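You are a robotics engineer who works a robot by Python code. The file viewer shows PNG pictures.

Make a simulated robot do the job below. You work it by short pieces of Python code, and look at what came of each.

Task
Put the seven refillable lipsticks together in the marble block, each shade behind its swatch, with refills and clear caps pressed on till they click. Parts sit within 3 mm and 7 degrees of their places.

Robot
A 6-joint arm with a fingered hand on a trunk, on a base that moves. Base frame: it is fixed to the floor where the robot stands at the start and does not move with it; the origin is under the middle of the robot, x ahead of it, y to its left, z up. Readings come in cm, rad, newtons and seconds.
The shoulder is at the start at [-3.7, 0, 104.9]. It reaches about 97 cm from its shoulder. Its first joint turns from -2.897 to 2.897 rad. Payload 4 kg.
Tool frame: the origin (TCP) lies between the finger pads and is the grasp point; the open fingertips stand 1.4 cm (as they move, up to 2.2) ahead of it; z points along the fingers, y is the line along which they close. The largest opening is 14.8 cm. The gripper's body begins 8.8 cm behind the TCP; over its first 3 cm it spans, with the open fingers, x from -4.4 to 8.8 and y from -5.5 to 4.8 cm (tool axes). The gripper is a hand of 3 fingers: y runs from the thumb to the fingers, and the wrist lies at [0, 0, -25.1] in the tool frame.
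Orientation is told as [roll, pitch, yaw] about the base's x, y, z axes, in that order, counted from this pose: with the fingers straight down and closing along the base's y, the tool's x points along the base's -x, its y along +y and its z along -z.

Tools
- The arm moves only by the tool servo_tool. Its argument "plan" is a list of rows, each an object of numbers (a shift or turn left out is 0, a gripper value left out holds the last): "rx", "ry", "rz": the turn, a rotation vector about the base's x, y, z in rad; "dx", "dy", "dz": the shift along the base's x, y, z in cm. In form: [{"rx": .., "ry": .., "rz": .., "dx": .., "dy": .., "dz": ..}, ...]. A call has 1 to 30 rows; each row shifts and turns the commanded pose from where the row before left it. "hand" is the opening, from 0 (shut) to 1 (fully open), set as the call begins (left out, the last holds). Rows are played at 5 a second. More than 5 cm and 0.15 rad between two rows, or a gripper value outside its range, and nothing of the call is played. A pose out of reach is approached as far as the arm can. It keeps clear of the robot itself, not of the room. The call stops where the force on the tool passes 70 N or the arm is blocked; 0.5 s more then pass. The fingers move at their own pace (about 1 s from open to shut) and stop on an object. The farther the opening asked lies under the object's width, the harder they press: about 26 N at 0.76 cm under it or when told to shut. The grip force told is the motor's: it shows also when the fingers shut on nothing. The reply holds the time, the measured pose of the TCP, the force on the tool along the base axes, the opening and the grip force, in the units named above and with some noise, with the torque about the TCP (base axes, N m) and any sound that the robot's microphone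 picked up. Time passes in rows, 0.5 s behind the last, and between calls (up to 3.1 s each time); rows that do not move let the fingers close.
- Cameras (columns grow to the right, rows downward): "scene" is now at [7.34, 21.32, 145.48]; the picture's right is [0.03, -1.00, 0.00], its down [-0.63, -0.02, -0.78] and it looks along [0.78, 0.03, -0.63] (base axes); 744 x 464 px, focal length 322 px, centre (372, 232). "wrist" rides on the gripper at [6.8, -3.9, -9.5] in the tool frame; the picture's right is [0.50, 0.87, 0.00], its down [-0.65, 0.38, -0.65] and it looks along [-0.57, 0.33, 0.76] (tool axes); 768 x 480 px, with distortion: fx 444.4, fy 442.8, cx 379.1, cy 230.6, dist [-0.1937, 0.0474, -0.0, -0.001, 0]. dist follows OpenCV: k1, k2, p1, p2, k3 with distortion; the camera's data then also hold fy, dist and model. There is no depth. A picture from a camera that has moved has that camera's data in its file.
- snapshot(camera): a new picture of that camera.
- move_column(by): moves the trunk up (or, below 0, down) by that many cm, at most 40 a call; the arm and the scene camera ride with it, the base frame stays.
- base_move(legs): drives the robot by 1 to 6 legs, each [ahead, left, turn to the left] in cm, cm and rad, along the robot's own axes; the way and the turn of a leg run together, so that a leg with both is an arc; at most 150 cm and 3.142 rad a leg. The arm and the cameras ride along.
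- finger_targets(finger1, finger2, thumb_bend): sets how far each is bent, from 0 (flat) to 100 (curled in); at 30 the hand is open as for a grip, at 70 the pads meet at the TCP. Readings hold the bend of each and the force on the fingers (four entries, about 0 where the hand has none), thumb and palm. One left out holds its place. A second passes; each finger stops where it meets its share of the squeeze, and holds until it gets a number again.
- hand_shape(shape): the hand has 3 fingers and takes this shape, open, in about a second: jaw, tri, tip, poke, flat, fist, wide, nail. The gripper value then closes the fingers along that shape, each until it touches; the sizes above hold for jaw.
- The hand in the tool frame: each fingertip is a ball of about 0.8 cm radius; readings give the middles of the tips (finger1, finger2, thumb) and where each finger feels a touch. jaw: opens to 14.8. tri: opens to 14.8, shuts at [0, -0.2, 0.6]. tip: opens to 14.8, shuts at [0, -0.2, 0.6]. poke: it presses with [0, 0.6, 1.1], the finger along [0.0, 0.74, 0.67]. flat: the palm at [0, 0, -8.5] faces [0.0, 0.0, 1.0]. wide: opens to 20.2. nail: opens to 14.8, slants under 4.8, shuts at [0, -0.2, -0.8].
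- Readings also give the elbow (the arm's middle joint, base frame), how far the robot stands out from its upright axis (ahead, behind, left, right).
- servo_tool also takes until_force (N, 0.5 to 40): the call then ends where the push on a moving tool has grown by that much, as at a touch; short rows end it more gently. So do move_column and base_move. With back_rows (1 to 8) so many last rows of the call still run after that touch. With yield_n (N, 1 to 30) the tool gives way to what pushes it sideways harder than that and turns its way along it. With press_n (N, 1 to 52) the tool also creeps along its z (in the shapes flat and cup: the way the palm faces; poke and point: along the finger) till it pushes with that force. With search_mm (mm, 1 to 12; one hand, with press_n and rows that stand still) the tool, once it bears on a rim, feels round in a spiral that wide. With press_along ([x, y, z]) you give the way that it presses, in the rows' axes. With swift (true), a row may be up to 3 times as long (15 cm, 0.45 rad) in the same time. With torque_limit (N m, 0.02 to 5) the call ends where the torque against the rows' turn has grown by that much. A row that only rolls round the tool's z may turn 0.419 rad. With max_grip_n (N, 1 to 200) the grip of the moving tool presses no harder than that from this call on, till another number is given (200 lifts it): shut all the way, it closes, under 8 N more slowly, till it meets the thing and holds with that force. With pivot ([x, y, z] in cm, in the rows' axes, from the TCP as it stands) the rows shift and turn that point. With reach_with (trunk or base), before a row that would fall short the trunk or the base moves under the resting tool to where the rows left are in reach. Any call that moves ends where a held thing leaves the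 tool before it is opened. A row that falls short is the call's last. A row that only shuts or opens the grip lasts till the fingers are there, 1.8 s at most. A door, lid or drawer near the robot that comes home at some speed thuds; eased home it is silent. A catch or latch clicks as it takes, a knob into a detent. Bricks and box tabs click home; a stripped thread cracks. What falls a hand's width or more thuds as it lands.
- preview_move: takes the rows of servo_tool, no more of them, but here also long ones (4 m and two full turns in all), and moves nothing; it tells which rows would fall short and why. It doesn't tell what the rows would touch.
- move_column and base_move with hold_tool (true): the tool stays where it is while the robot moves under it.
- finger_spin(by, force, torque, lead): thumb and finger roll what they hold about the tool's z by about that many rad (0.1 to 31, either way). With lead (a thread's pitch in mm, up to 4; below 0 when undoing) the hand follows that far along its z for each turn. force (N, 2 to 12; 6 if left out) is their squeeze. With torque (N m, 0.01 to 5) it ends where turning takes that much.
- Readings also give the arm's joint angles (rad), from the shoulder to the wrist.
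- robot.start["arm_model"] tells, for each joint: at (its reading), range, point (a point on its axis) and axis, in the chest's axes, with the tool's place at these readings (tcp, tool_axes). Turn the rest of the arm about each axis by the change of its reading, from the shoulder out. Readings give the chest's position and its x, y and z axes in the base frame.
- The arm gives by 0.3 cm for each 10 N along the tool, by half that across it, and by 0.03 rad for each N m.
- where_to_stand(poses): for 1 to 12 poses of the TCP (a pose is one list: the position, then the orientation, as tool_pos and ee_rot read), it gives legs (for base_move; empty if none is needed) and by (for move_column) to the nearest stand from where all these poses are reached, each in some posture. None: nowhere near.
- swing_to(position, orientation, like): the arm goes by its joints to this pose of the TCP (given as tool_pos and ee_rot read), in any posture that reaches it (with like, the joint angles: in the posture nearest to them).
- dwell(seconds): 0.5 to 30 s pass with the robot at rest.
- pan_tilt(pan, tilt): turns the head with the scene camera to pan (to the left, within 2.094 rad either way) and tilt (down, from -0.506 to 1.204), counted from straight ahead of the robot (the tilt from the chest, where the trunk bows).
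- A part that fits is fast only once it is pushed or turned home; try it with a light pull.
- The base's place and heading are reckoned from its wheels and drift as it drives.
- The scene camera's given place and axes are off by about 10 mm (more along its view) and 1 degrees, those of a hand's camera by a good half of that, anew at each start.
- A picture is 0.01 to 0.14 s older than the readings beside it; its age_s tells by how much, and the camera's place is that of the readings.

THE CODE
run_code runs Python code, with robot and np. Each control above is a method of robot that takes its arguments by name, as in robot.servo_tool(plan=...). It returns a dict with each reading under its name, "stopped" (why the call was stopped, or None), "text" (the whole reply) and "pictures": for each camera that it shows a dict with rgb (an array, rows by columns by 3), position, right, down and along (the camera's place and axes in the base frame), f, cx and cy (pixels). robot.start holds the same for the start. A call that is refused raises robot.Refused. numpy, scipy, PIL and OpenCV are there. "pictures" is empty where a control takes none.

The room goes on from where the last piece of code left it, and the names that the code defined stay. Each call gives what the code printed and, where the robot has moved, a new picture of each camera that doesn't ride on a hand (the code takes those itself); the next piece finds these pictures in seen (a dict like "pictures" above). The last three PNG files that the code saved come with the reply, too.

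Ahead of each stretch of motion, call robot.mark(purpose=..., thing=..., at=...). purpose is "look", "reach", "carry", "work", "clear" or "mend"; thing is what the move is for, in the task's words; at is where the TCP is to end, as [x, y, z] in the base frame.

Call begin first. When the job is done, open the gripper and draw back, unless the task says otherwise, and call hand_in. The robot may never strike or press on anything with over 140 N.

Request:
begin()

```text
The code runs in /workdir/runs/start0.
time: 0.0
tool_pos: [42.6, -17.25, 112.93]
ee_rot: [-0.001, 0.002, 0.001]
contact_force: [0.0, 0.5, -0.1]
wrist_torque: [0.0, 0.01, -0.01]
grip_width: 14.81
gripper_force: 0.0
shape: jaw
bend: [30.0, 30.0, 30.0]
finger forces: [0.1, 0.0, 0.0, 0.0, 0.0, 0.1]
fingertips: [[7.07, 4.06, 0.65], [-7.05, 4.05, 0.58], [0.04, -8.21, 0.53]]
joint angles: [0.408, 0.136, 0.0, 1.419, 0.072, 1.421, -1.984]
elbow: [10.7, -3.53, 139.6]
trunk travel left (down, up): [-20.0, 11.7]
robot x, y, heading: [-0.1, -0.61, -0.001]
stands out: [51.0, 30.9, 33.1, 26.3]
chest position: [-6.75, 0.05, 105.32]
chest axes: [[0.9839, 0.0, -0.1789], [0.0, 1.0, 0.0], [0.1789, 0.0, 0.9839]]
head pan, tilt: [0.033, 0.684]
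at 0 s; pictures: scene
```

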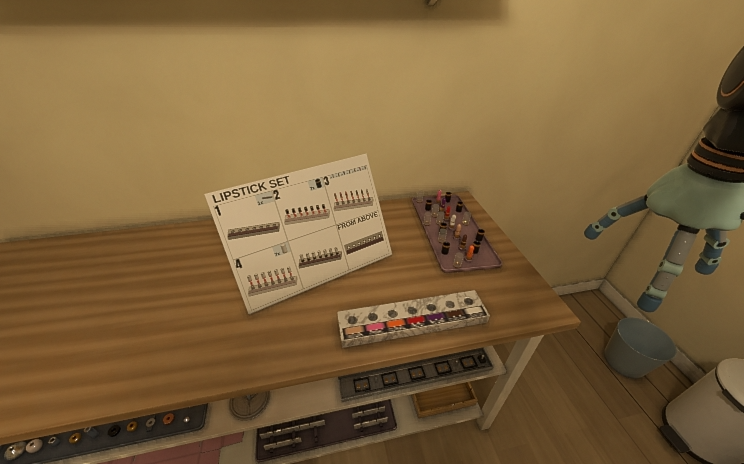

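```python
from PIL import Image
import cv2, json
print(robot.start.keys())
print(robot.start['text'])
print(robot.start['arm_model'])
s=robot.snapshot(camera='scene')
print(s.keys())
p=s['pictures']['scene']
print({k:v for k,v in p.items() if k!='rgb'})
im=Image.fromarray(p['rgb'])
im.crop((195,140,405,320)).resize((1260,1080),Image.LANCZOS).save('a.png')
im.crop((320,180,520,360)).resize((1200,1080),Image.LANCZOS).save('b.png')
w=robot.snapshot(camera='wrist')['pictures']['wrist']
print({k:v for k,v in w.items() if k!='rgb'})
Image.fromarray(w['rgb']).save('c.png')
```

```text
dict_keys(['stopped', 'text', 'time', 'tool_pos', 'ee_rot', 'contact_force', 'wrist_torque', 'grip_width', 'gripper_force', 'shape', 'bend', 'finger forces', 'fingertips', 'joint angles', 'elbow', 'trunk travel left (down, up)', 'robot x, y, heading', 'stands out', 'chest position', 'chest axes', 'head pan, tilt', 'pictures', 'arm_model'])
time: 0.0
tool_pos: [42.6, -17.25, 112.93]
ee_rot: [-0.001, 0.002, 0.001]
contact_force: [0.0, 0.5, -0.1]
wrist_torque: [0.0, 0.01, -0.01]
grip_width: 14.81
gripper_force: 0.0
shape: jaw
bend: [30.0, 30.0, 30.0]
finger forces: [0.1, 0.0, 0.0, 0.0, 0.0, 0.1]
fingertips: [[7.07, 4.06, 0.65], [-7.05, 4.05, 0.58], [0.04, -8.21, 0.53]]
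joint angles: [0.408, 0.136, 0.0, 1.419, 0.072, 1.421, -1.984]
elbow: [10.7, -3.53, 139.6]
trunk travel left (down, up): [-20.0, 11.7]
robot x, y, heading: [-0.1, -0.61, -0.001]
stands out: [51.0, 30.9, 33.1, 26.3]
chest position: [-6.75, 0.05, 105.32]
chest axes: [[0.9839, 0.0, -0.1789], [0.0, 1.0, 0.0], [0.1789, 0.0, 0.9839]]
head pan, tilt: [0.033, 0.684]
{'at': [0.40928, 0.13596, 0.0, 1.41965, 0.07226, 1.4207, -1.98496], 'range': [[-2.86234, 2.86234], [-1.46608, 2.05949], [0.0, 0.0], [0.03491, 2.56563], [-2.86234, 2.86234], [-2.00713, 2.00713], [-3.00197, 3.00197]], 'point': [[3.0, 0.0, -16.75], [3.0, 0.0, 0.0], [4.4, -0.61, 11.13], [11.11, -3.52, 36.58], [21.2, -7.89, 40.55], [42.76, -17.24, 40.91], [44.02, -17.24, 34.02]], 'axis': [[0.0, 0.0, -1.0], [0.3979, 0.9174, 0.0], [0.0, 0.0, 0.0], [0.3979, 0.9174, 0.0], [0.9173, -0.3978, 0.0152], [0.3958, 0.9155, 0.0721], [0.1793, 0.0, -0.9838]], 'slides': [False, False, False, False, False, False, False], 'tcp': [47.26, -17.24, 16.24], 'tool_axes': [[-0.9838, -0.0001, -0.1793], [-0.0001, 1.0, 0.0], [0.1793, 0.0, -0.9838]]}
dict_keys(['stopped', 'text', 'taken', 'pictures'])
{'position': array([  7.34,  21.32, 145.48]), 'right': array([ 0.0334, -0.9994,  0.    ]), 'down': array([-0.631 , -0.0211, -0.7755]), 'along': array([ 0.7751,  0.0259, -0.6314]), 'f': 321.5, 'cx': 372.0, 'cy': 232.0, 'age_s': 0.015}
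{'position': array([ 35.95, -21.08, 122.42]), 'right': array([-0.5001,  0.866 ,  0.0011]), 'down': array([0.6561, 0.378 , 0.6531]), 'along': array([ 0.5652,  0.3273, -0.7573]), 'f': 444.4, 'cx': 379.1, 'cy': 230.6, 'fy': 442.8, 'dist': array([-0.1937,  0.0474, -0.    , -0.001 ,  0.    ]), 'model': 'radial', 'age_s': 0.024}
at 0 s; pictures: a.png, b.png, c.png
```

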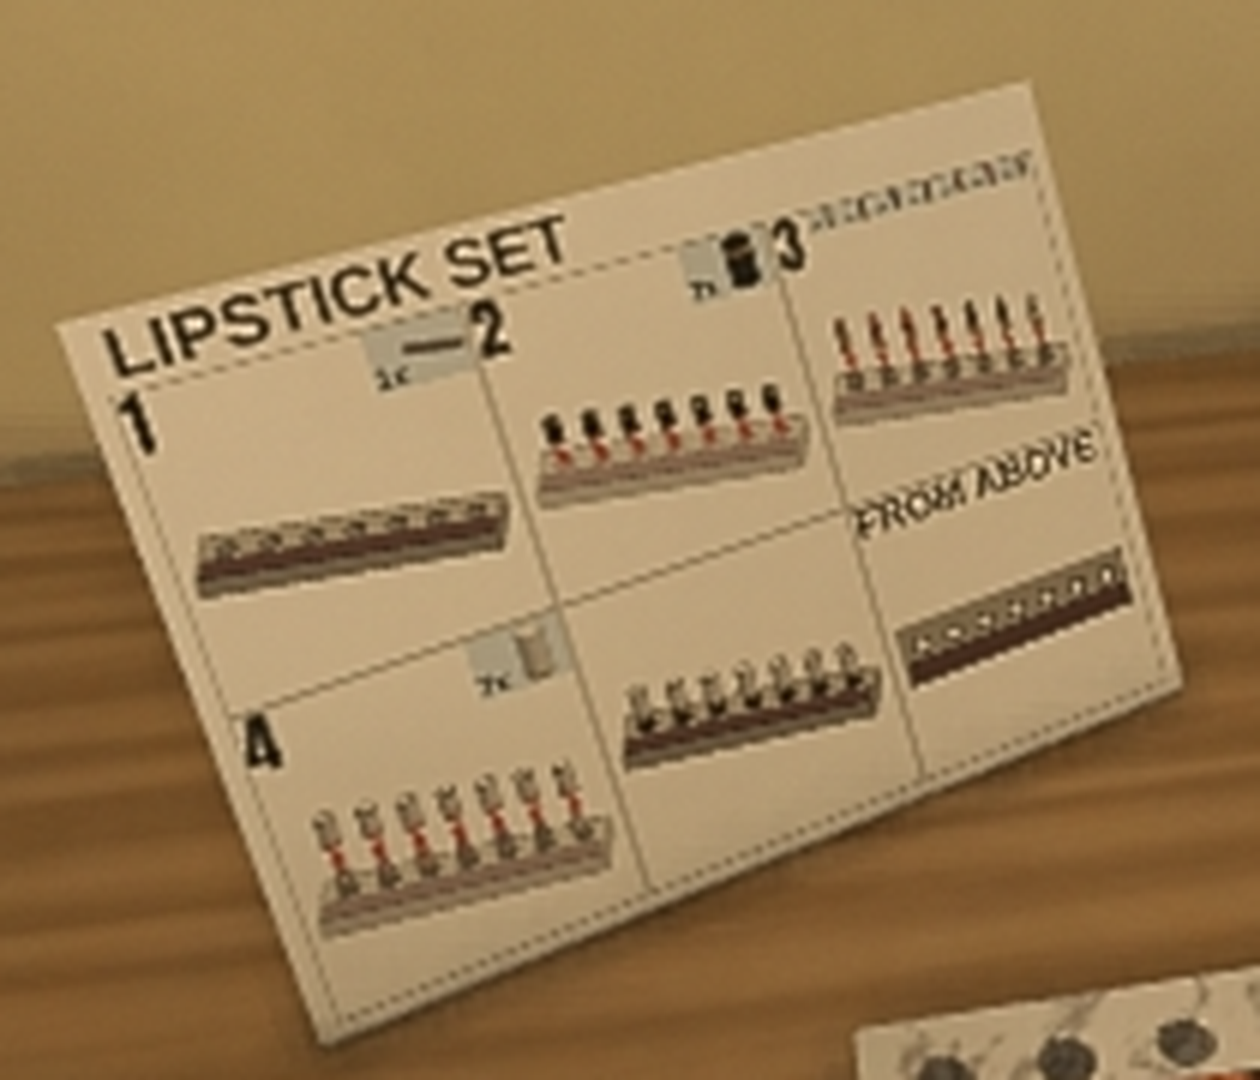

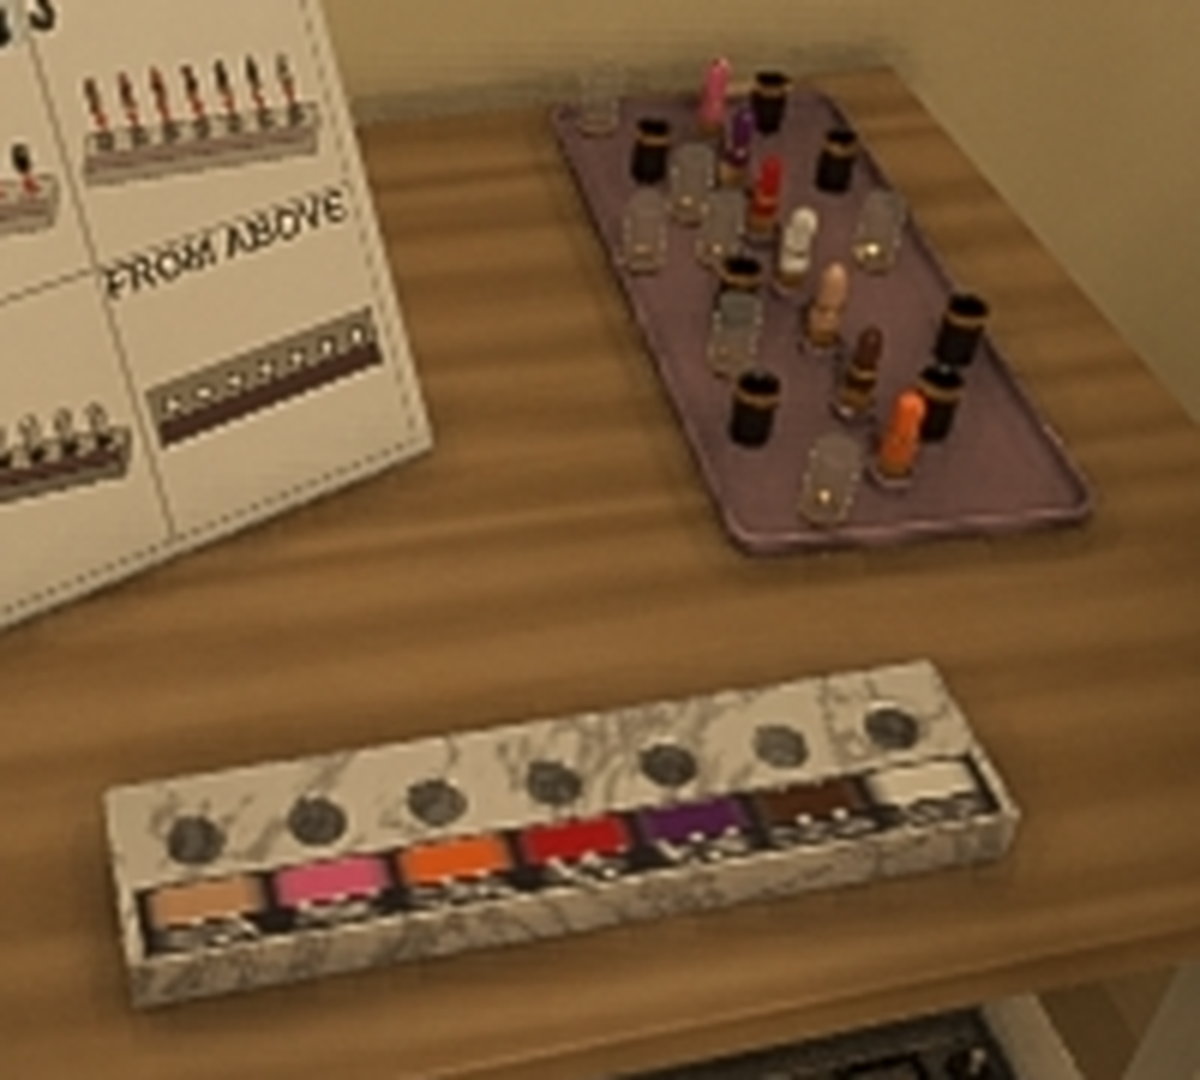

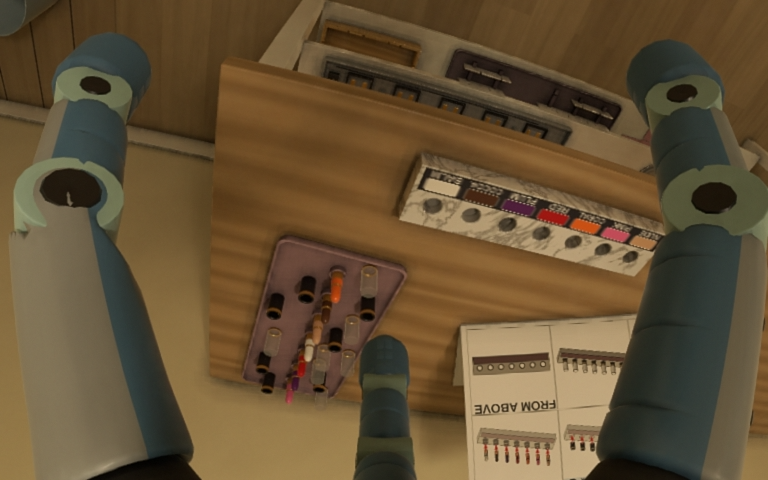

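```python
from scipy.spatial.transform import Rotation as Rot
np.set_printoptions(precision=3,suppress=True,linewidth=160)
def Kof(p):
    return np.array([[p['f'],0,p['cx']],[0,p.get('fy',p['f']),p['cy']],[0,0,1.]])
def Dof(p): return np.array(p.get('dist',np.zeros(5)),float)
def Rof(p):
    R=np.array([p['right'],p['down'],p['along']],float).T
    u,s,vt=np.linalg.svd(R); return u@vt
def ray(p,uv):
    n=cv2.undistortPointsIter(np.array([[uv]],float),Kof(p),Dof(p),None,None,(3,100,1e-9))[0,0]
    d=Rof(p)@np.array([n[0],n[1],1]); return np.array(p['position'],float),d/np.linalg.norm(d)
def proj(p,X):
    X=np.atleast_2d(np.array(X,float)); c=(X-np.array(p['position']))@Rof(p)
    return cv2.projectPoints(c,np.zeros(3),np.zeros(3),Kof(p),Dof(p))[0][:,0]
def onz(p,uv,z):
    o,d=ray(p,uv); return o+d*(z-o[2])/d[2]
def tri(*obs):
    A=np.zeros((3,3));b=np.zeros(3);rs=[ray(p,uv) for p,uv in obs]
    for o,d in rs:
        M=np.eye(3)-np.outer(d,d);A+=M;b+=M@o
    X=np.linalg.solve(A,b)
    return X,[round(float(np.linalg.norm(np.cross(X-o,d))),2) for o,d in rs]
def avg(cam,n=6):
    ps=[robot.snapshot(camera=cam)['pictures'][cam] for i in range(n)]
    q=dict(ps[-1]); q['rgb']=np.mean([x['rgb'] for x in ps],0).round().astype(np.uint8)
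    for k in ('position','right','down','along'): q[k]=np.mean([x[k] for x in ps],0)
    return q
def crop(p,box,s,name,gain=1.0,grid=True,step=20):
    im=Image.fromarray(np.clip(p['rgb']*gain,0,255).astype(np.uint8)).crop(box)
    im=im.resize((int(im.width*s),int(im.height*s)),Image.BICUBIC)
    a=np.array(im)
    if grid:
        for x in range((box[0]//step+1)*step,box[2],step):
            X=int((x-box[0]+.5)*s); cv2.line(a,(X,0),(X,8),(0,255,255),1); cv2.putText(a,str(x),(X-12,20),0,.4,(0,255,255),1)
        for y in range((box[1]//step+1)*step,box[3],step):
            Y=int((y-box[1]+.5)*s); cv2.line(a,(0,Y),(8,Y),(0,255,255),1); cv2.putText(a,str(y),(10,Y+4),0,.4,(0,255,255),1)
    if name: Image.fromarray(a).save(name)
    return a
S0=avg('scene'); W0=avg('wrist')
crop(W0,(230,220,420,420),5,'a.png',1.4)
crop(W0,(385,140,675,290),4,'b.png',1.4)
crop(S0,(405,180,510,280),10,'c.png',1.4)
sc=lambda x,y:(320+x/6-.5,180+y/6-.5)
for s_,w_ in [((890,728),(432,205)),((778,746),(472,215)),((668,765),(508,224)),((553,783),(542,233)),((436,803),(573,241)),((317,822),(603,249)),((194,840),(630,256))]:
    print(tri((S0,sc(*s_)),(W0,w_)))
print(tri((S0,(580,322)),(W0,(224,58))))
print(tri((S0,sc(1090,510)),(W0,(279,238))))
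print(tri((S0,sc(735,545)),(W0,(408,268))))
```

```text
(array([59.21 , -0.59 , 82.292]), [0.29, 0.29])
(array([57.991,  4.202, 82.447]), [0.28, 0.28])
(array([56.858,  8.791, 82.493]), [0.29, 0.29])
(array([55.799, 13.479, 82.506]), [0.28, 0.28])
(array([54.785, 18.158, 82.37 ]), [0.29, 0.29])
(array([53.651, 22.839, 82.465]), [0.28, 0.28])
(array([52.643, 27.584, 82.384]), [0.23, 0.23])
(array([ 55.718, -27.309,  79.6  ]), [0.21, 0.21])
(array([ 74.36 , -13.447,  80.339]), [0.36, 0.36])
(array([71.131,  3.825, 80.302]), [0.09, 0.09])
at 0 s; pictures: a.png, b.png, c.png
```

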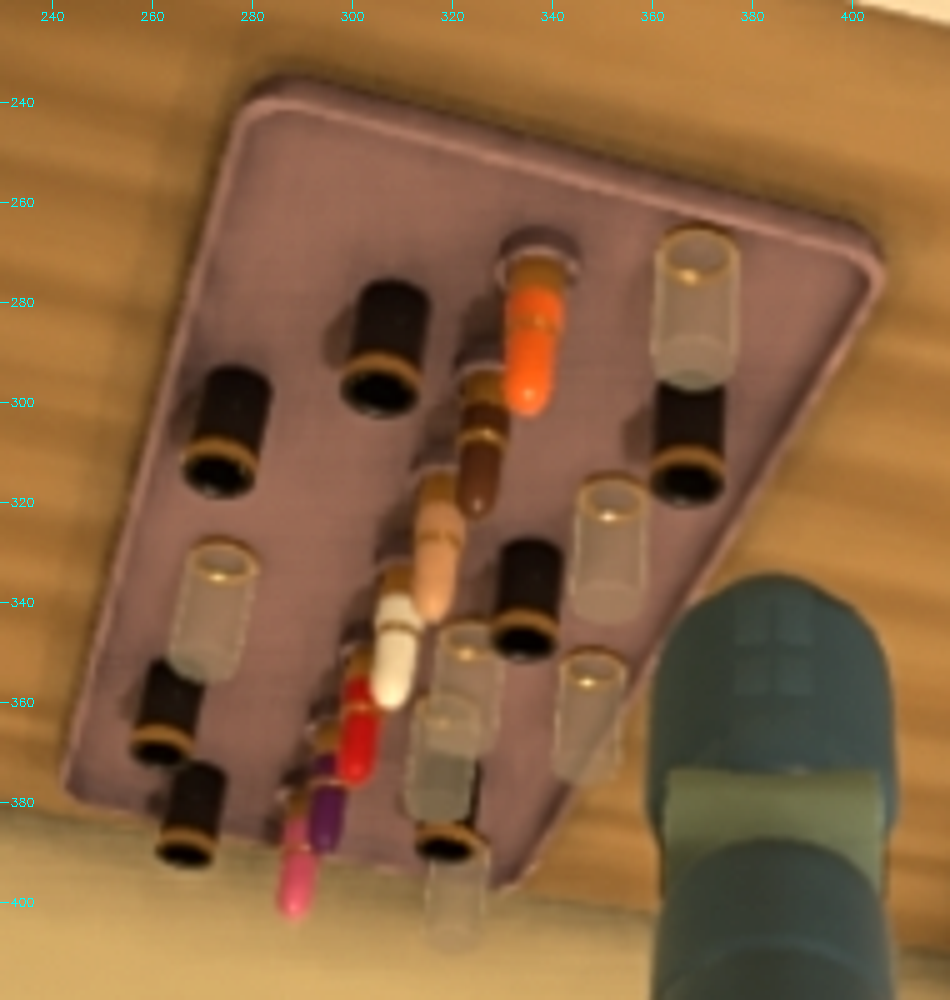

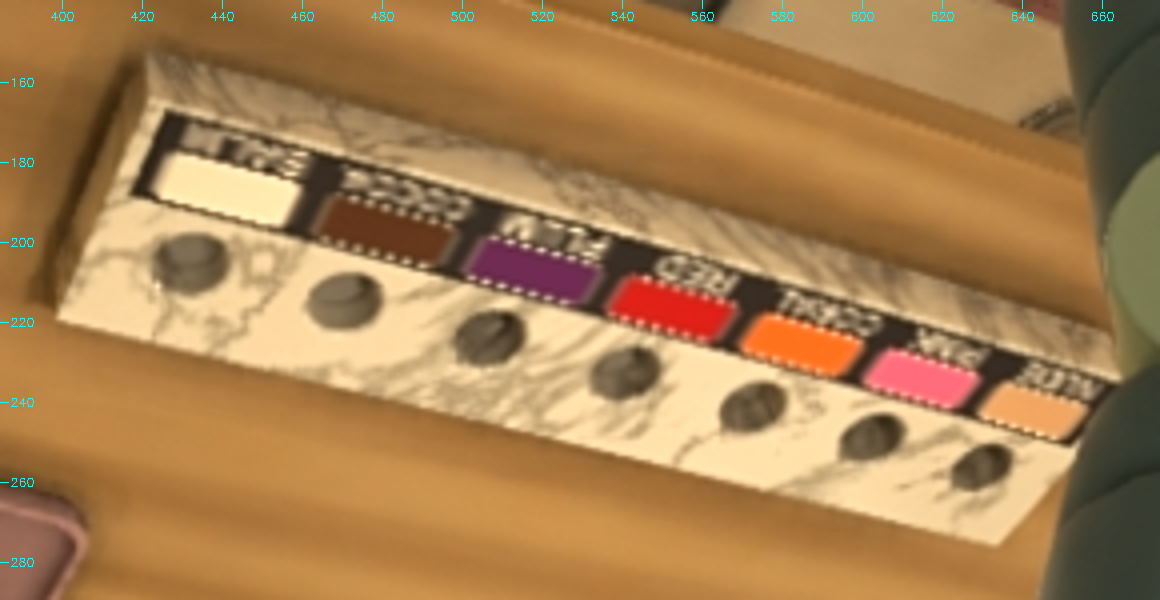

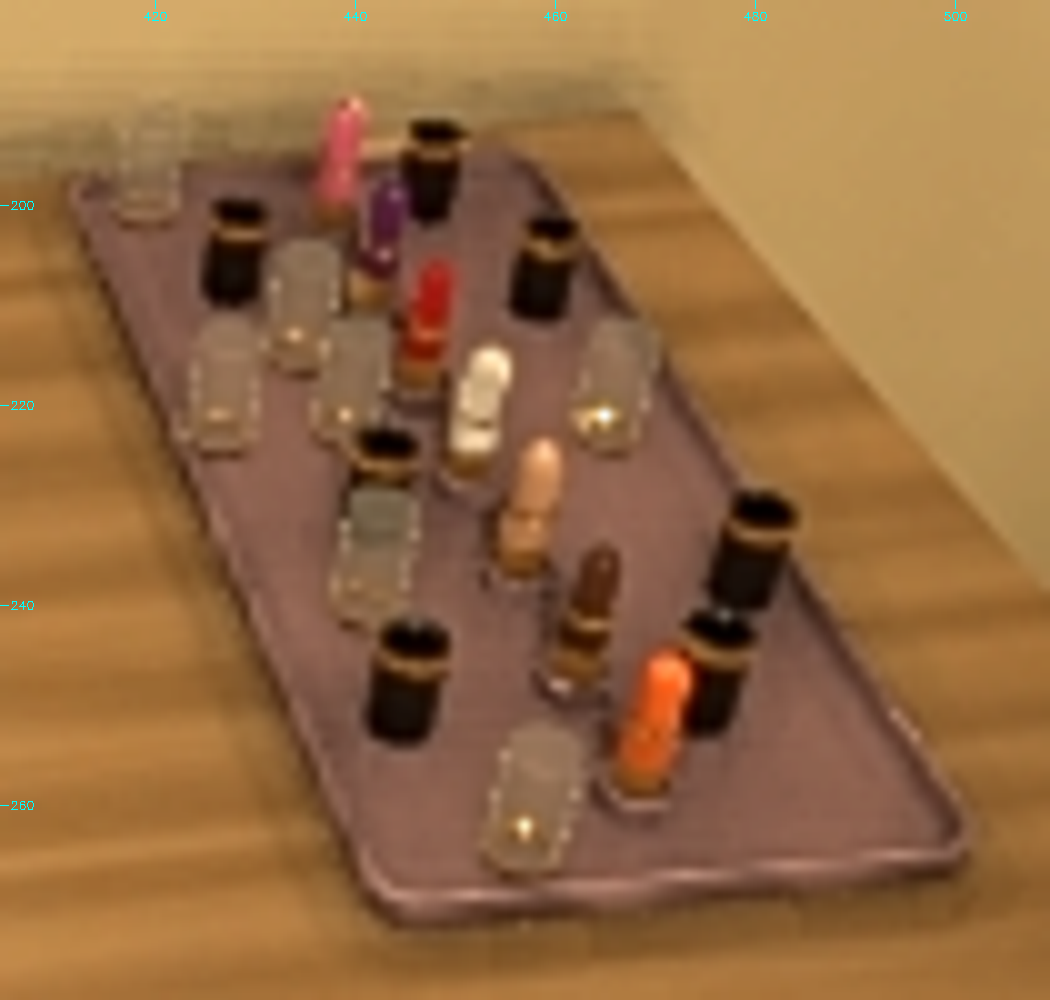

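```python
sC=lambda x,y:(405+x/10-.5,180+y/10-.5)
wA=lambda x,y:(230+x/5-.5,220+y/5-.5)
parts={
'b1':((413,637),(688,483)),'b2':((718,628),(380,393)),'b3':((762,508),(221,475)),'b4':((386,442),(524,640)),
'b5':((551,230),(162,751)),'b6':((436,132),(186,854)),'b7':((240,211),(446,848)),
'coral':((670,660),(528,400)),'cocoa':((602,552),(477,505)),'nude':((543,447),(431,607)),'balm':((491,355),(391,697)),'red':((438,267),(356,772)),'plum':((391,185),(325,843)),'pink':((348,103),(294,908)),
'c1bot':((524,850),(698,255)),'c2bot':((372,607),(610,497)),'c3bot':((604,432),(222,560)),'c4bot':((345,425),(468,640)),'c5bot':((217,437),(592,668)),'c6bot':((296,355),(441,713)),
'c1top':((545,742),(693,364)),'c2top':((384,505),(604,602)),'c3top':((625,337),(203,662)),'c7top':((153,112),(453,937))}
for k,(a,b) in parts.items(): print(k,tri((S0,sC(*a)),(W0,wA(*b))))
for uv in [(580,322),(468,191),(0,440),(0,245),(250,315),(392,256),(338,320),(342,347),(488,321),(474,290)]: print(uv,onz(S0,uv,79.6))
for uv in [(412,198),(457,195),(501,264),(443,271)]: print(uv,onz(S0,uv,80.3))
print(tri((S0,(367,154)),(W0,(474,479))))
```

```text
b1 (array([79.173,  2.075, 83.584]), [0.2, 0.2])
b2 (array([79.861, -6.936, 83.636]), [0.23, 0.23])
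b3 (array([85.303, -9.429, 83.805]), [0.2, 0.2])
b4 (array([88.557,  1.554, 83.54 ]), [0.18, 0.18])
b5 (array([100.883,  -5.831,  83.474]), [0.19, 0.19])
b6 (array([107.044,  -2.806,  83.519]), [0.2, 0.2])
b7 (array([101.509,   4.813,  83.588]), [0.17, 0.17])
coral (array([75.914, -4.321, 85.715]), [0.17, 0.17])
cocoa (array([80.93 , -3.432, 85.425]), [0.13, 0.13])
nude (array([85.856, -2.569, 85.485]), [0.13, 0.13])
balm (array([90.542, -1.747, 85.59 ]), [0.19, 0.19])
red (array([95.533, -0.849, 85.425]), [0.13, 0.13])
plum (array([100.333,   0.028,  85.454]), [0.11, 0.11])
pink (array([105.368,   0.856,  85.49 ]), [0.03, 0.03])
c1bot (array([73.669, -0.701, 80.531]), [0.31, 0.31])
c2bot (array([84.259,  2.166, 80.508]), [0.3, 0.3])
c3bot (array([93.677, -6.84 , 80.376]), [0.29, 0.29])
c4bot (array([93.665,  1.773, 80.4  ]), [0.25, 0.25])
c5bot (array([93.089,  6.079, 80.296]), [0.3, 0.3])
c6bot (array([98.066,  2.852, 80.28 ]), [0.43, 0.43])
c1top (array([73.877, -0.694, 84.404]), [0.2, 0.2])
c2top (array([84.539,  2.268, 84.257]), [0.22, 0.22])
c3top (array([93.629, -6.811, 84.291]), [0.28, 0.28])
c7top (array([106.768,   7.463,  84.146]), [0.05, 0.05])
(580, 322) [ 55.484 -27.335  79.6  ]
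(468, 191) [114.427 -12.067  79.6  ]
(0, 440) [26.421 89.27  79.6  ]
(0, 245) [ 78.009 138.769  79.6  ]
(250, 315) [54.833 52.987 79.6  ]
(392, 256) [77.118 17.702 79.6  ]
(338, 320) [54.102 31.146 79.6  ]
(342, 347) [46.939 29.412 79.6  ]
(488, 321) [55.03  -5.198 79.6  ]
(474, 290) [64.726 -3.878 79.6  ]
(412, 198) [107.712   9.904  80.3  ]
(457, 195) [110.322  -7.045  80.3  ]
(501, 264) [ 74.094 -13.381  80.3  ]
(443, 271) [70.765  3.586 80.3  ]
(array([ 89.834,  25.691, 102.707]), [3.03, 3.03])
at 0 s; pictures: none, as the robot has not moved
```

```python
def P(x,y,z,yaw=0,r=0,p=0): return [x,y,z,r,p,yaw]
for poses in ([P(107,-2.8,83),P(106.8,7.5,83),P(59.2,-.6,84),P(52.6,27.6,84)],[P(107,-2.8,92),P(106.8,7.5,92),P(107,-2.8,83),P(59.2,-.6,84),P(52.6,27.6,84)],[P(59.2,-.6,84),P(52.6,27.6,84)],[P(86,0,84),P(59.2,-.6,84),P(52.6,27.6,84)],[P(95,0,84),P(59.2,-.6,84),P(52.6,27.6,84)]):
    print(robot.where_to_stand(poses=poses))
print(robot.preview_move(plan=[dict(dx=30,dy=17,dz=-25)]))
print(robot.preview_move(plan=[dict(dx=64,dy=17,dz=-28)]))
for uv in [(628,376),(700,455),(665,435),(600,285),(744,370),(483,430)]: print(uv,onz(S0,uv,0))
crop(S0,(560,40,744,320),4,'a.png',1.4)
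crop(S0,(200,300,744,464),2.5,'b.png',1.6)
```

```text
{'stopped': None, 'text': 'legs: None\nby: None', 'legs': None, 'by': None, 'pictures': {}}
{'stopped': None, 'text': 'legs: None\nby: None', 'legs': None, 'by': None, 'pictures': {}}
{'stopped': None, 'text': 'legs: [[7.5, 0.0, 0.0]]\nby: 0.0', 'legs': [[7.5, 0.0, 0.0]], 'by': 0.0, 'pictures': {}}
{'stopped': None, 'text': 'legs: [[30.0, -7.5, 0.0]]\nby: 10.0', 'legs': [[30.0, -7.5, 0.0]], 'by': 10.0, 'pictures': {}}
{'stopped': None, 'text': 'legs: [[30.0, -7.5, 0.0]]\nby: 10.0', 'legs': [[30.0, -7.5, 0.0]], 'by': 10.0, 'pictures': {}}
{'stopped': None, 'text': 'would fall short: row 1 (row 1: the arm is stretched; short by 7.2 cm and 0.0 rad; no clear posture reaches the last pose from here; it does with the base 10.0 cm ahead and 0.0 to the left; it does with the tool turned by [0.0, -0.524, 0.0] rad about the base axes; with reach_with the robot looks for a place from which the rows are in reach)\nfingertips at the last pose, as now bent (base frame): [[65.6, 3.9, 87.3], [79.8, 3.9, 87.3], [72.7, -8.4, 87.3]]', 'would fall short': 'row 1 (row 1: the arm is stretched; short by 7.2 cm and 0.0 rad; no clear posture reaches the last pose from here; it does with the base 10.0 cm ahead and 0.0 to the left; it does with the tool turned by [0.0, -0.524, 0.0] rad about the base axes; with reach_with the robot looks for a place from which the rows are in reach)', 'fingertips at the last pose, as now bent (base frame)': [[65.6, 3.9, 87.3], [79.8, 3.9, 87.3], [72.7, -8.4, 87.3]], 'pictures': {}}
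{'stopped': None, 'text': 'would fall short: row 1 (row 1: the arm is stretched; short by 48.6 cm and 0.0 rad; no clear posture reaches the last pose from here; it does with the base 45.0 cm ahead and 0.0 to the left; with reach_with the robot looks for a place from which the rows are in reach)\nfingertips at the last pose, as now bent (base frame): [[99.6, 3.9, 84.3], [113.8, 3.9, 84.3], [106.7, -8.4, 84.3]]', 'would fall short': 'row 1 (row 1: the arm is stretched; short by 48.6 cm and 0.0 rad; no clear posture reaches the last pose from here; it does with the base 45.0 cm ahead and 0.0 to the left; with reach_with the robot looks for a place from which the rows are in reach)', 'fingertips at the last pose, as now bent (base frame)': [[99.6, 3.9, 84.3], [113.8, 3.9, 84.3], [106.7, -8.4, 84.3]], 'pictures': {}}
(628, 376) [ 84.492 -94.531   0.   ]
(700, 455) [  53.558 -104.144    0.   ]
(665, 435) [ 60.169 -95.253   0.   ]
(600, 285) [ 140.466 -110.203    0.   ]
(744, 370) [  89.246 -150.619    0.   ]
(483, 430) [ 59.55  -22.254   0.   ]
at 0 s; pictures: scene, a.png, b.png
```

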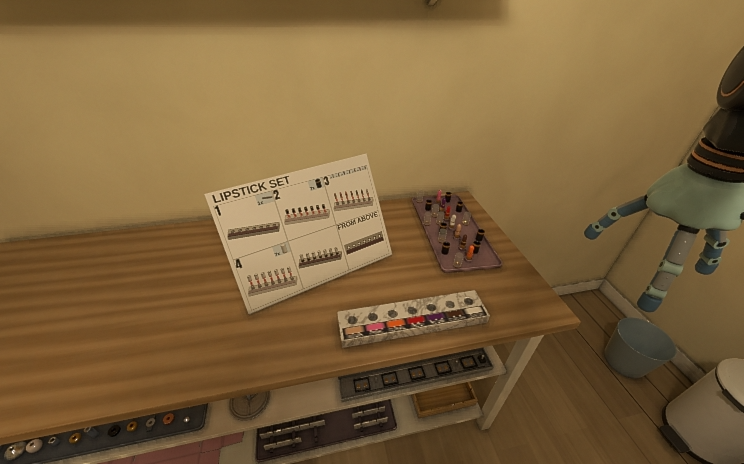

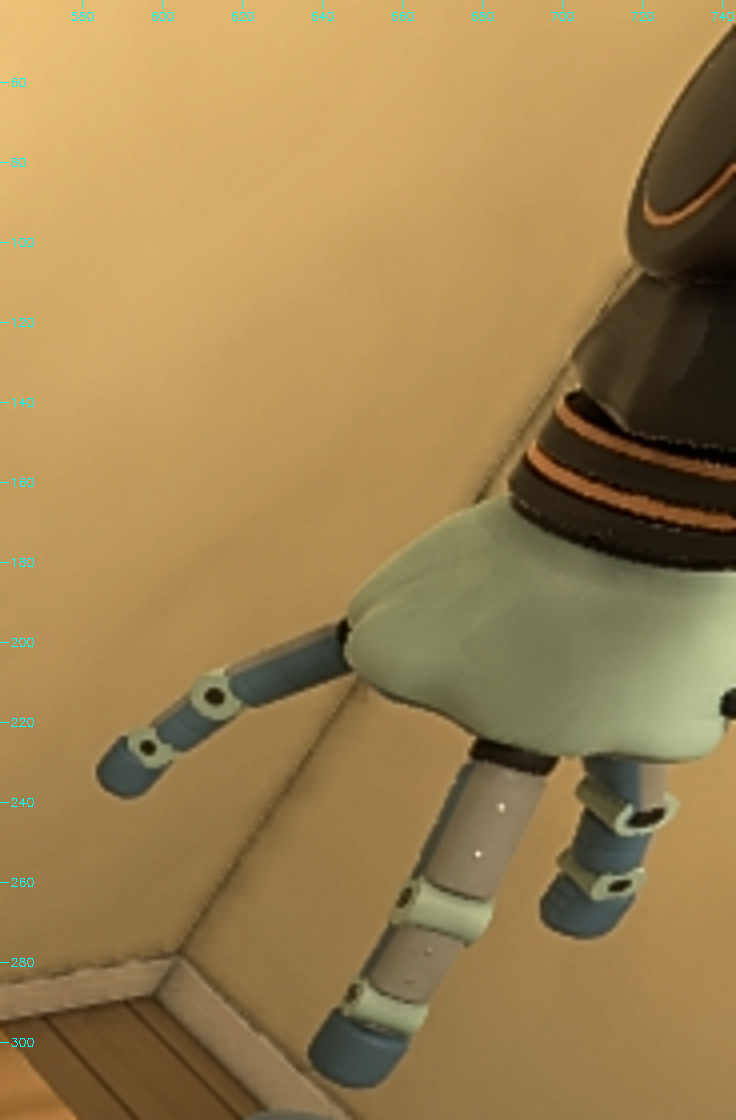

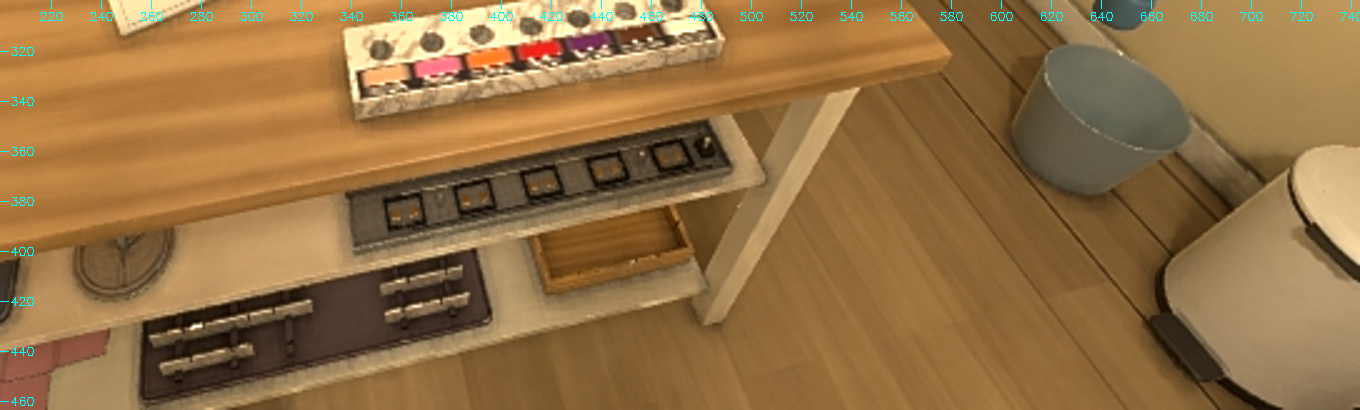

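```python
t0=np.array(robot.start['tool_pos'])
def pv(x,y,z,rv=(0,0,0)):
    r=robot.preview_move(plan=[dict(dx=x-t0[0],dy=y-t0[1],dz=z-t0[2],rx=rv[0],ry=rv[1],rz=rv[2])])
    return r['text'].split('\nfingertips')[0]
for z in (83,92):
  for x in (62,64,66,68,70,72,76):
    print(x,z,pv(x,0,z)[:260])
for x in (15,20,25,30,35):
    print(x,84,pv(x,0,84)[:260])
for poses in ([P(107,-2.8,83)],[P(107,-2.8,83),P(80,0,84)],[P(100,0,84),P(59.2,-.6,84),P(52.6,27.6,84)],[P(107,-2.8,83),P(52.6,27.6,84)]):
    print(robot.where_to_stand(poses=poses)['text'])
```

```text
62 83 every row is in reach
64 83 every row is in reach
66 83 every row is in reach
68 83 every row is in reach
70 83 would fall short: row 1 (row 1: the arm is stretched; short by 2.4 cm and 0.0 rad; the last pose is in reach with the trunk moved by 10.0 cm; with reach_with the robot looks for a place from which the rows are in reach)
72 83 would fall short: row 1 (row 1: the arm is stretched; short by 5.7 cm and 0.0 rad; no clear posture reaches the last pose from here; it does with the base 10.0 cm ahead and 0.0 to the left; it does with the tool turned by [0.0, -0.524, 0.0] rad about the base 
76 83 would fall short: row 1 (row 1: the arm is stretched; short by 11.9 cm and 0.0 rad; no clear posture reaches the last pose from here; it does with the base 20.0 cm ahead and 0.0 to the left; it does with the tool turned by [0.0, -0.524, 0.0] rad about the base
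62 92 every row is in reach
64 92 every row is in reach
66 92 every row is in reach
68 92 would fall short: row 1 (row 1: the arm is stretched; short by 0.6 cm and 0.0 rad; the last pose is in reach with the trunk moved by 5.0 cm; with reach_with the robot looks for a place from which the rows are in reach)
70 92 would fall short: row 1 (row 1: the arm is stretched; short by 3.9 cm and 0.0 rad; the last pose is in reach with the trunk moved by 10.0 cm; with reach_with the robot looks for a place from which the rows are in reach)
72 92 would fall short: row 1 (row 1: the arm is stretched; short by 7.2 cm and 0.0 rad; no clear posture reaches the last pose from here; it does with the base 10.0 cm ahead and 0.0 to the left; it does with the tool turned by [0.0, -0.524, 0.0] rad about the base 
76 92 would fall short: row 1 (row 1: the arm is stretched; short by 13.0 cm and 0.0 rad; no clear posture reaches the last pose from here; it does with the base 20.0 cm ahead and 0.0 to the left; with reach_with the robot looks for a place from which the rows are i
15 84 would fall short: row 1 (row 1: joint 3 at its end (1 is at the shoulder); short by 10.2 cm and 0.0 rad; the last pose is in reach with the trunk moved by -20.0 cm; with reach_with the robot looks for a place from which the rows are in reach)
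20 84 would fall short: row 1 (row 1: joint 3 at its end (1 is at the shoulder); short by 5.2 cm and 0.0 rad; the last pose is in reach with the trunk moved by -15.0 cm; with reach_with the robot looks for a place from which the rows are in reach)
25 84 every row is in reach
30 84 every row is in reach
35 84 every row is in reach
legs: [[82.5, -52.5, 0.0]]
by: 0.0
legs: [[82.5, -52.5, 0.0]]
by: 10.0
legs: None
by: None
legs: None
by: None
at 0 s; pictures: scene
```

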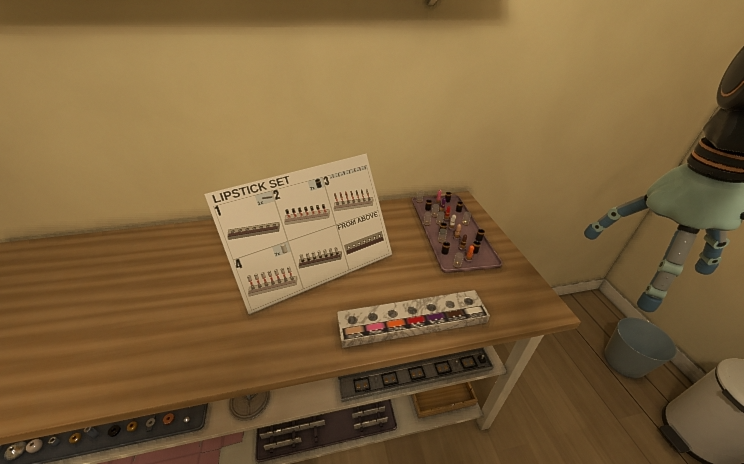

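```python
robot.mark(purpose='look',thing='room between the base and the table',at=list(t0))
r=robot.pan_tilt(pan=-0.45,tilt=1.2)
print(r['text'])
S1=avg('scene')
print({k:v for k,v in S1.items() if k!='rgb'})
crop(S1,(0,0,744,464),2,'a.png',1.6,step=40)
```

```text
time: 1.3
tool_pos: [42.6, -17.25, 112.93]
ee_rot: [-0.001, 0.002, 0.001]
contact_force: [-0.5, 0.1, -0.4]
wrist_torque: [0.01, 0.01, -0.02]
grip_width: 14.81
gripper_force: 0.1
shape: jaw
bend: [30.0, 30.0, 30.0]
finger forces: [0.1, 0.0, 0.0, 0.0, 0.0, 0.0]
fingertips: [[7.07, 4.06, 0.65], [-7.05, 4.05, 0.58], [0.04, -8.21, 0.53]]
joint angles: [0.408, 0.136, 0.0, 1.419, 0.072, 1.421, -1.984]
elbow: [10.7, -3.53, 139.6]
trunk travel left (down, up): [-20.0, 11.7]
robot x, y, heading: [-0.1, -0.61, -0.001]
stands out: [51.0, 30.9, 34.6, 26.3]
chest position: [-6.75, 0.05, 105.32]
chest axes: [[0.9839, 0.0, -0.1789], [0.0, 1.0, 0.0], [0.1789, 0.0, 0.9839]]
head pan, tilt: [-0.45, 1.199]
{'position': array([  3.15,  18.33, 141.29]), 'right': array([-0.435, -0.901,  0.   ]), 'down': array([-0.839,  0.405, -0.363]), 'along': array([ 0.327, -0.158, -0.932]), 'f': 321.5, 'cx': 372.0, 'cy': 232.0, 'age_s': 0.022}
at 1 s; pictures: scene, a.png
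```

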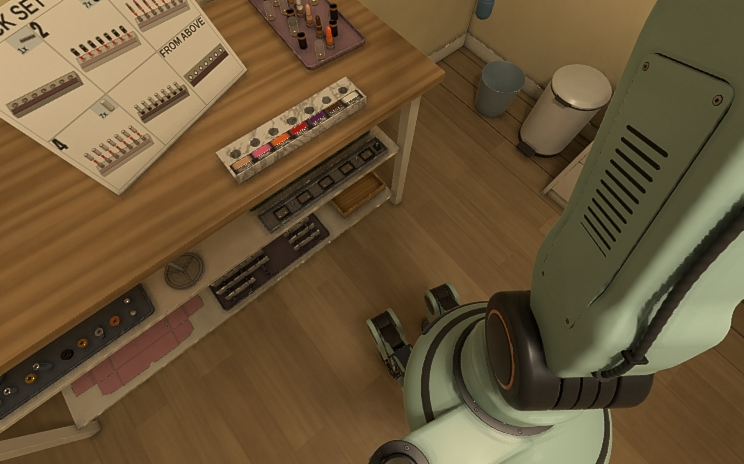

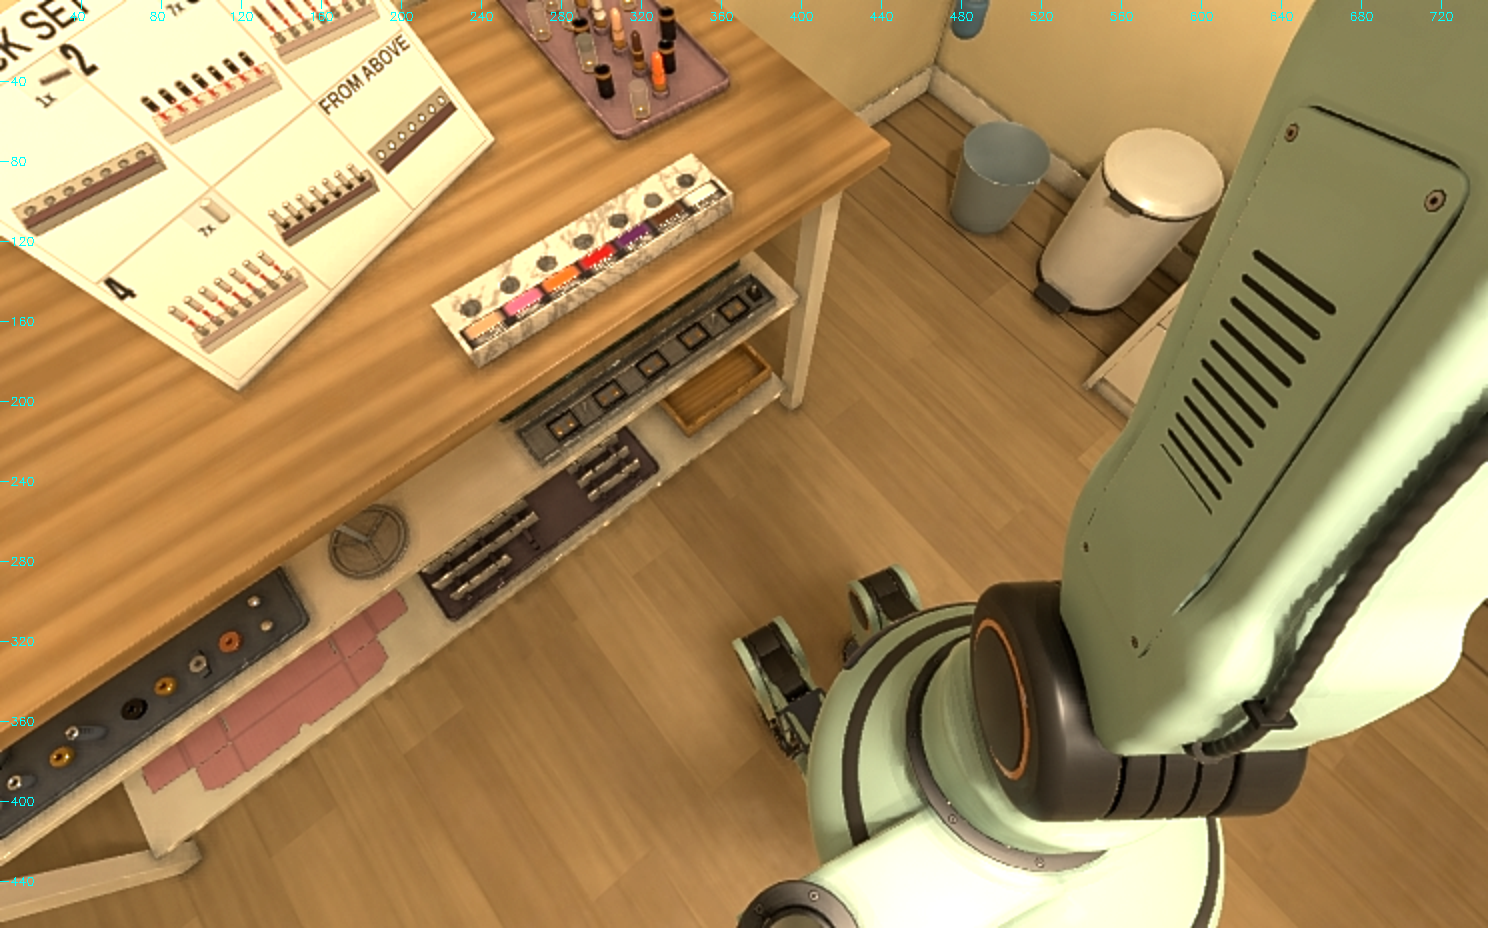

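```python
C0=np.array([55.5,-27.3]); U=np.array([.970,.242]); V=np.array([-.242,.970])
uv_=lambda X:np.round([(X[:2]-C0)@U,(X[:2]-C0)@V,X[2]],1)
for z in (20,30,40,50,60):
    print(z,onz(S1,(367,321),z),onz(S1,(390,309),z),onz(S1,(425,291),z),onz(S1,(447,283),z))
for z in (70,80,85,90):
    print(z,onz(S1,(404,390),z),onz(S1,(430,322),z),onz(S1,(480,302),z))
print('corner',uv_(onz(S1,(444,73),79.6)),uv_(onz(S1,(0,365),79.6)))
print('upper shelf corner',tri((S1,(398,148)),(S0,(506,372)),(W0,(305,43))))
print('leg foot',uv_(onz(S1,(396,204),0)),uv_(onz(S1,(100,430),0)))
print('tray wood corner',tri((S1,(345,217)),(S0,(419,417)),(W0,(421,43))))
for z in (40,45,50): print(z,uv_(onz(S1,(398,149),z)),uv_(onz(S1,(0,430),z)))
for z in (10,15,20): print(z,uv_(onz(S1,(392,196),z)),uv_(onz(S1,(80,428),z)))
crop(S1,(340,260,540,464),5,'a.png',1.6)
```

```text
20 [15.03  14.625 20.   ] [15.215  5.105 20.   ] [15.419 -9.829 20.   ] [ 14.445 -18.876  20.   ]
30 [14.051 14.93  30.   ] [14.22   6.195 30.   ] [14.408 -7.507 30.   ] [ 13.513 -15.808  30.   ]
40 [13.071 15.236 40.   ] [13.225  7.286 40.   ] [13.396 -5.186 40.   ] [ 12.582 -12.741  40.   ]
50 [12.092 15.541 50.   ] [12.231  8.376 50.   ] [12.384 -2.864 50.   ] [11.651 -9.673 50.   ]
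60 [11.112 15.847 60.   ] [11.236  9.467 60.   ] [11.373 -0.542 60.   ] [10.72  -6.606 60.   ]
70 [-5.136 15.232 70.   ] [ 4.069  4.068 70.   ] [ 3.003 -7.905 70.   ]
80 [-3.974 15.667 80.   ] [ 3.94   6.068 80.   ] [ 3.024 -4.225 80.   ]
85 [-3.393 15.884 85.   ] [ 3.875  7.069 85.   ] [ 3.034 -2.385 85.   ]
90 [-2.811 16.101 90.   ] [ 3.811  8.069 90.   ] [ 3.044 -0.545 90.   ]
corner [ 0.4 -0.4 79.6] [  1.5 108.5  79.6]
upper shelf corner (array([ 62.346, -20.62 ,  43.868]), [0.26, 0.97, 0.81])
leg foot [6.3 3.4 0. ] [  6.6 152.9   0. ]
tray wood corner (array([59.48 ,  4.62 , 12.492]), [0.56, 0.73, 0.4])
40 [10.   2.8 40. ] [ 10.9 146.7  40. ]
45 [ 7.6  5.5 45. ] [  8.4 142.3  45. ]
50 [ 5.1  8.1 50. ] [  5.9 137.9  50. ]
10 [ 7.3  5.9 10. ] [  8.4 151.3  10. ]
15 [ 5.5  7.8 15. ] [  6.6 147.8  15. ]
20 [ 3.7  9.8 20. ] [  4.8 144.2  20. ]
at 1 s; pictures: a.png
```

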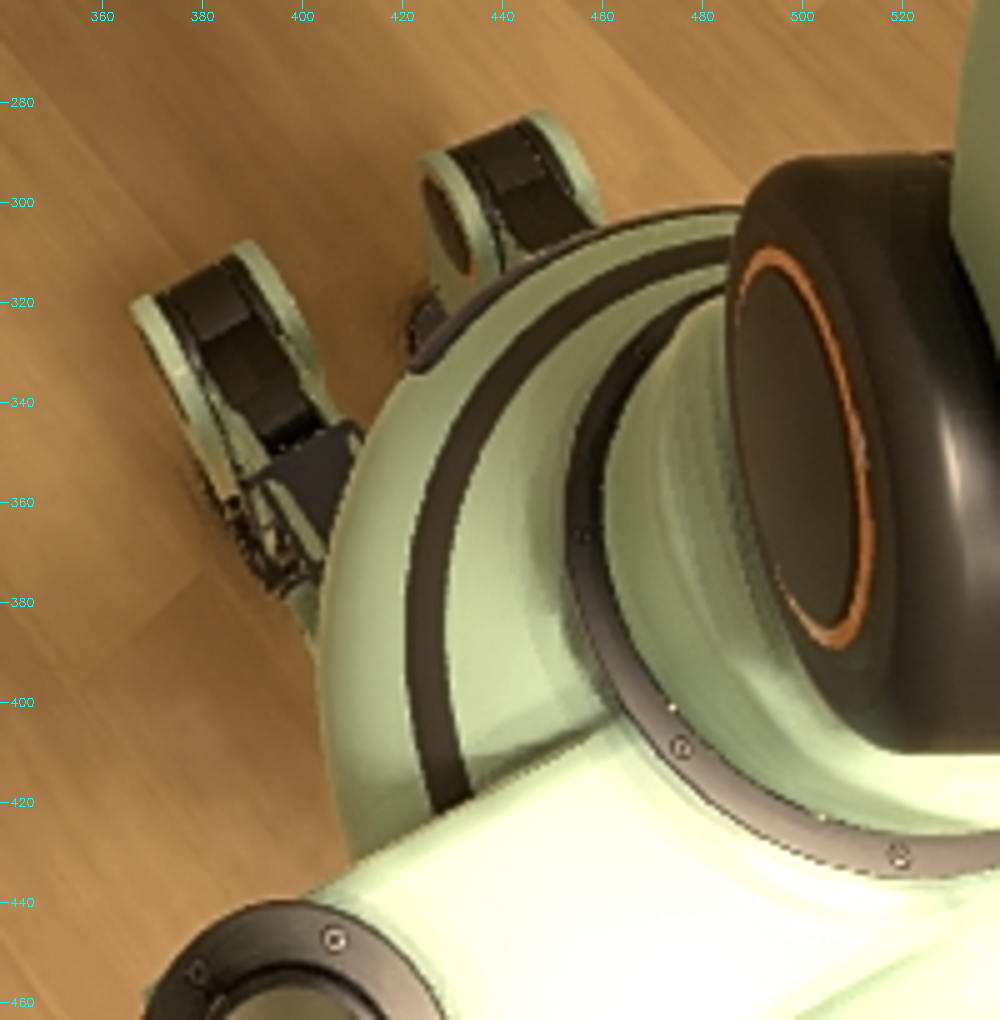

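```python
def tab(u,v): return C0+u*U+v*V
targets={'h1':(10.5,54),'h3':(10.4,44.3),'h5':(10.2,34.6),'h7':(10.05,25),'b6':(55.9,11.3),'pink':(55.2,15.3),'b7':(52.4,20)}
for (ub,vb,ph) in [(-13,12,0),(-15,15,0),(-15,15,.2)]:
    print('stand',ub,vb,ph)
    for k,(u,v) in targets.items():
        d=np.array([u-ub,v-vb]); c,s=np.cos(ph),np.sin(ph); x,y=c*d[0]+s*d[1],-s*d[0]+c*d[1]
        for z in (85,96) if k[0]=='h' else (84,):
            print('  ',k,round(x,1),round(y,1),z,pv(x,y,z,(0,0,-.52-ph))[:210])
```

```text
stand -13 12 0
   h1 23.5 42.0 85 every row is in reach
   h1 23.5 42.0 96 would fall short: row 1 (row 1: the arm would meet the robot's body; short by 20.0 cm and 0.157 rad; another posture of the arm reaches the last pose; with reach_with the robot looks for a place from which the 
   h3 23.4 32.3 85 every row is in reach
   h3 23.4 32.3 96 would fall short: row 1 (row 1: the arm would meet the robot's body; short by 9.7 cm and 0.087 rad; another posture of the arm reaches the last pose; with reach_with the robot looks for a place from which the r
   h5 23.2 22.6 85 every row is in reach
   h5 23.2 22.6 96 every row is in reach
   h7 23.0 13.0 85 every row is in reach
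   h7 23.0 13.0 96 every row is in reach
   b6 68.9 -0.7 84 would fall short: row 1 (row 1: the arm is stretched; short by 0.6 cm and 0.0 rad; the last pose is in reach with the trunk moved by 5.0 cm; with reach_with the robot looks for a place from which the rows are i
   pink 68.2 3.3 84 every row is in reach
   b7 65.4 8.0 84 every row is in reach
stand -15 15 0
   h1 25.5 39.0 85 every row is in reach
   h1 25.5 39.0 96 would fall short: row 1 (row 1: the arm would meet the robot's body; short by 16.0 cm and 0.14 rad; another posture of the arm reaches the last pose; with reach_with the robot looks for a place from which the r
   h3 25.4 29.3 85 every row is in reach
   h3 25.4 29.3 96 would fall short: row 1 (row 1: the arm would meet the robot's body; short by 7.1 cm and 0.07 rad; another posture of the arm reaches the last pose; with reach_with the robot looks for a place from which the ro
   h5 25.2 19.6 85 every row is in reach
   h5 25.2 19.6 96 every row is in reach
   h7 25.0 10.0 85 every row is in reach
   h7 25.0 10.0 96 every row is in reach
   b6 70.9 -3.7 84 would fall short: row 1 (row 1: the arm is stretched; short by 4.2 cm and 0.052 rad; no clear posture reaches the last pose from here; it does with the base 10.0 cm ahead and 0.0 to the left; it does with the t
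   pink 70.2 0.3 84 would fall short: row 1 (row 1: the arm is stretched; short by 2.9 cm and 0.035 rad; the last pose is in reach with the trunk moved by 10.0 cm; with reach_with the robot looks for a place from which the rows ar
   b7 67.4 5.0 84 every row is in reach
stand -15 15 0.2
   h1 32.7 33.2 85 every row is in reach
   h1 32.7 33.2 96 every row is in reach
   h3 30.7 23.7 85 every row is in reach
   h3 30.7 23.7 96 every row is in reach
   h5 28.6 14.2 85 every row is in reach
   h5 28.6 14.2 96 every row is in reach
   h7 26.5 4.8 85 every row is in reach
   h7 26.5 4.8 96 every row is in reach
   b6 68.8 -17.7 84 would fall short: row 1 (row 1: the arm is stretched; short by 4.0 cm and 0.07 rad; no clear posture reaches the last pose from here; it does with the base 10.0 cm ahead and 0.0 to the left; it does with the to
   pink 68.9 -13.7 84 would fall short: row 1 (row 1: the arm is stretched; short by 2.5 cm and 0.052 rad; the last pose is in reach with the trunk moved by 10.0 cm; with reach_with the robot looks for a place from which the rows ar
   b7 67.0 -8.5 84 every row is in reach
at 1 s; pictures: scene
```

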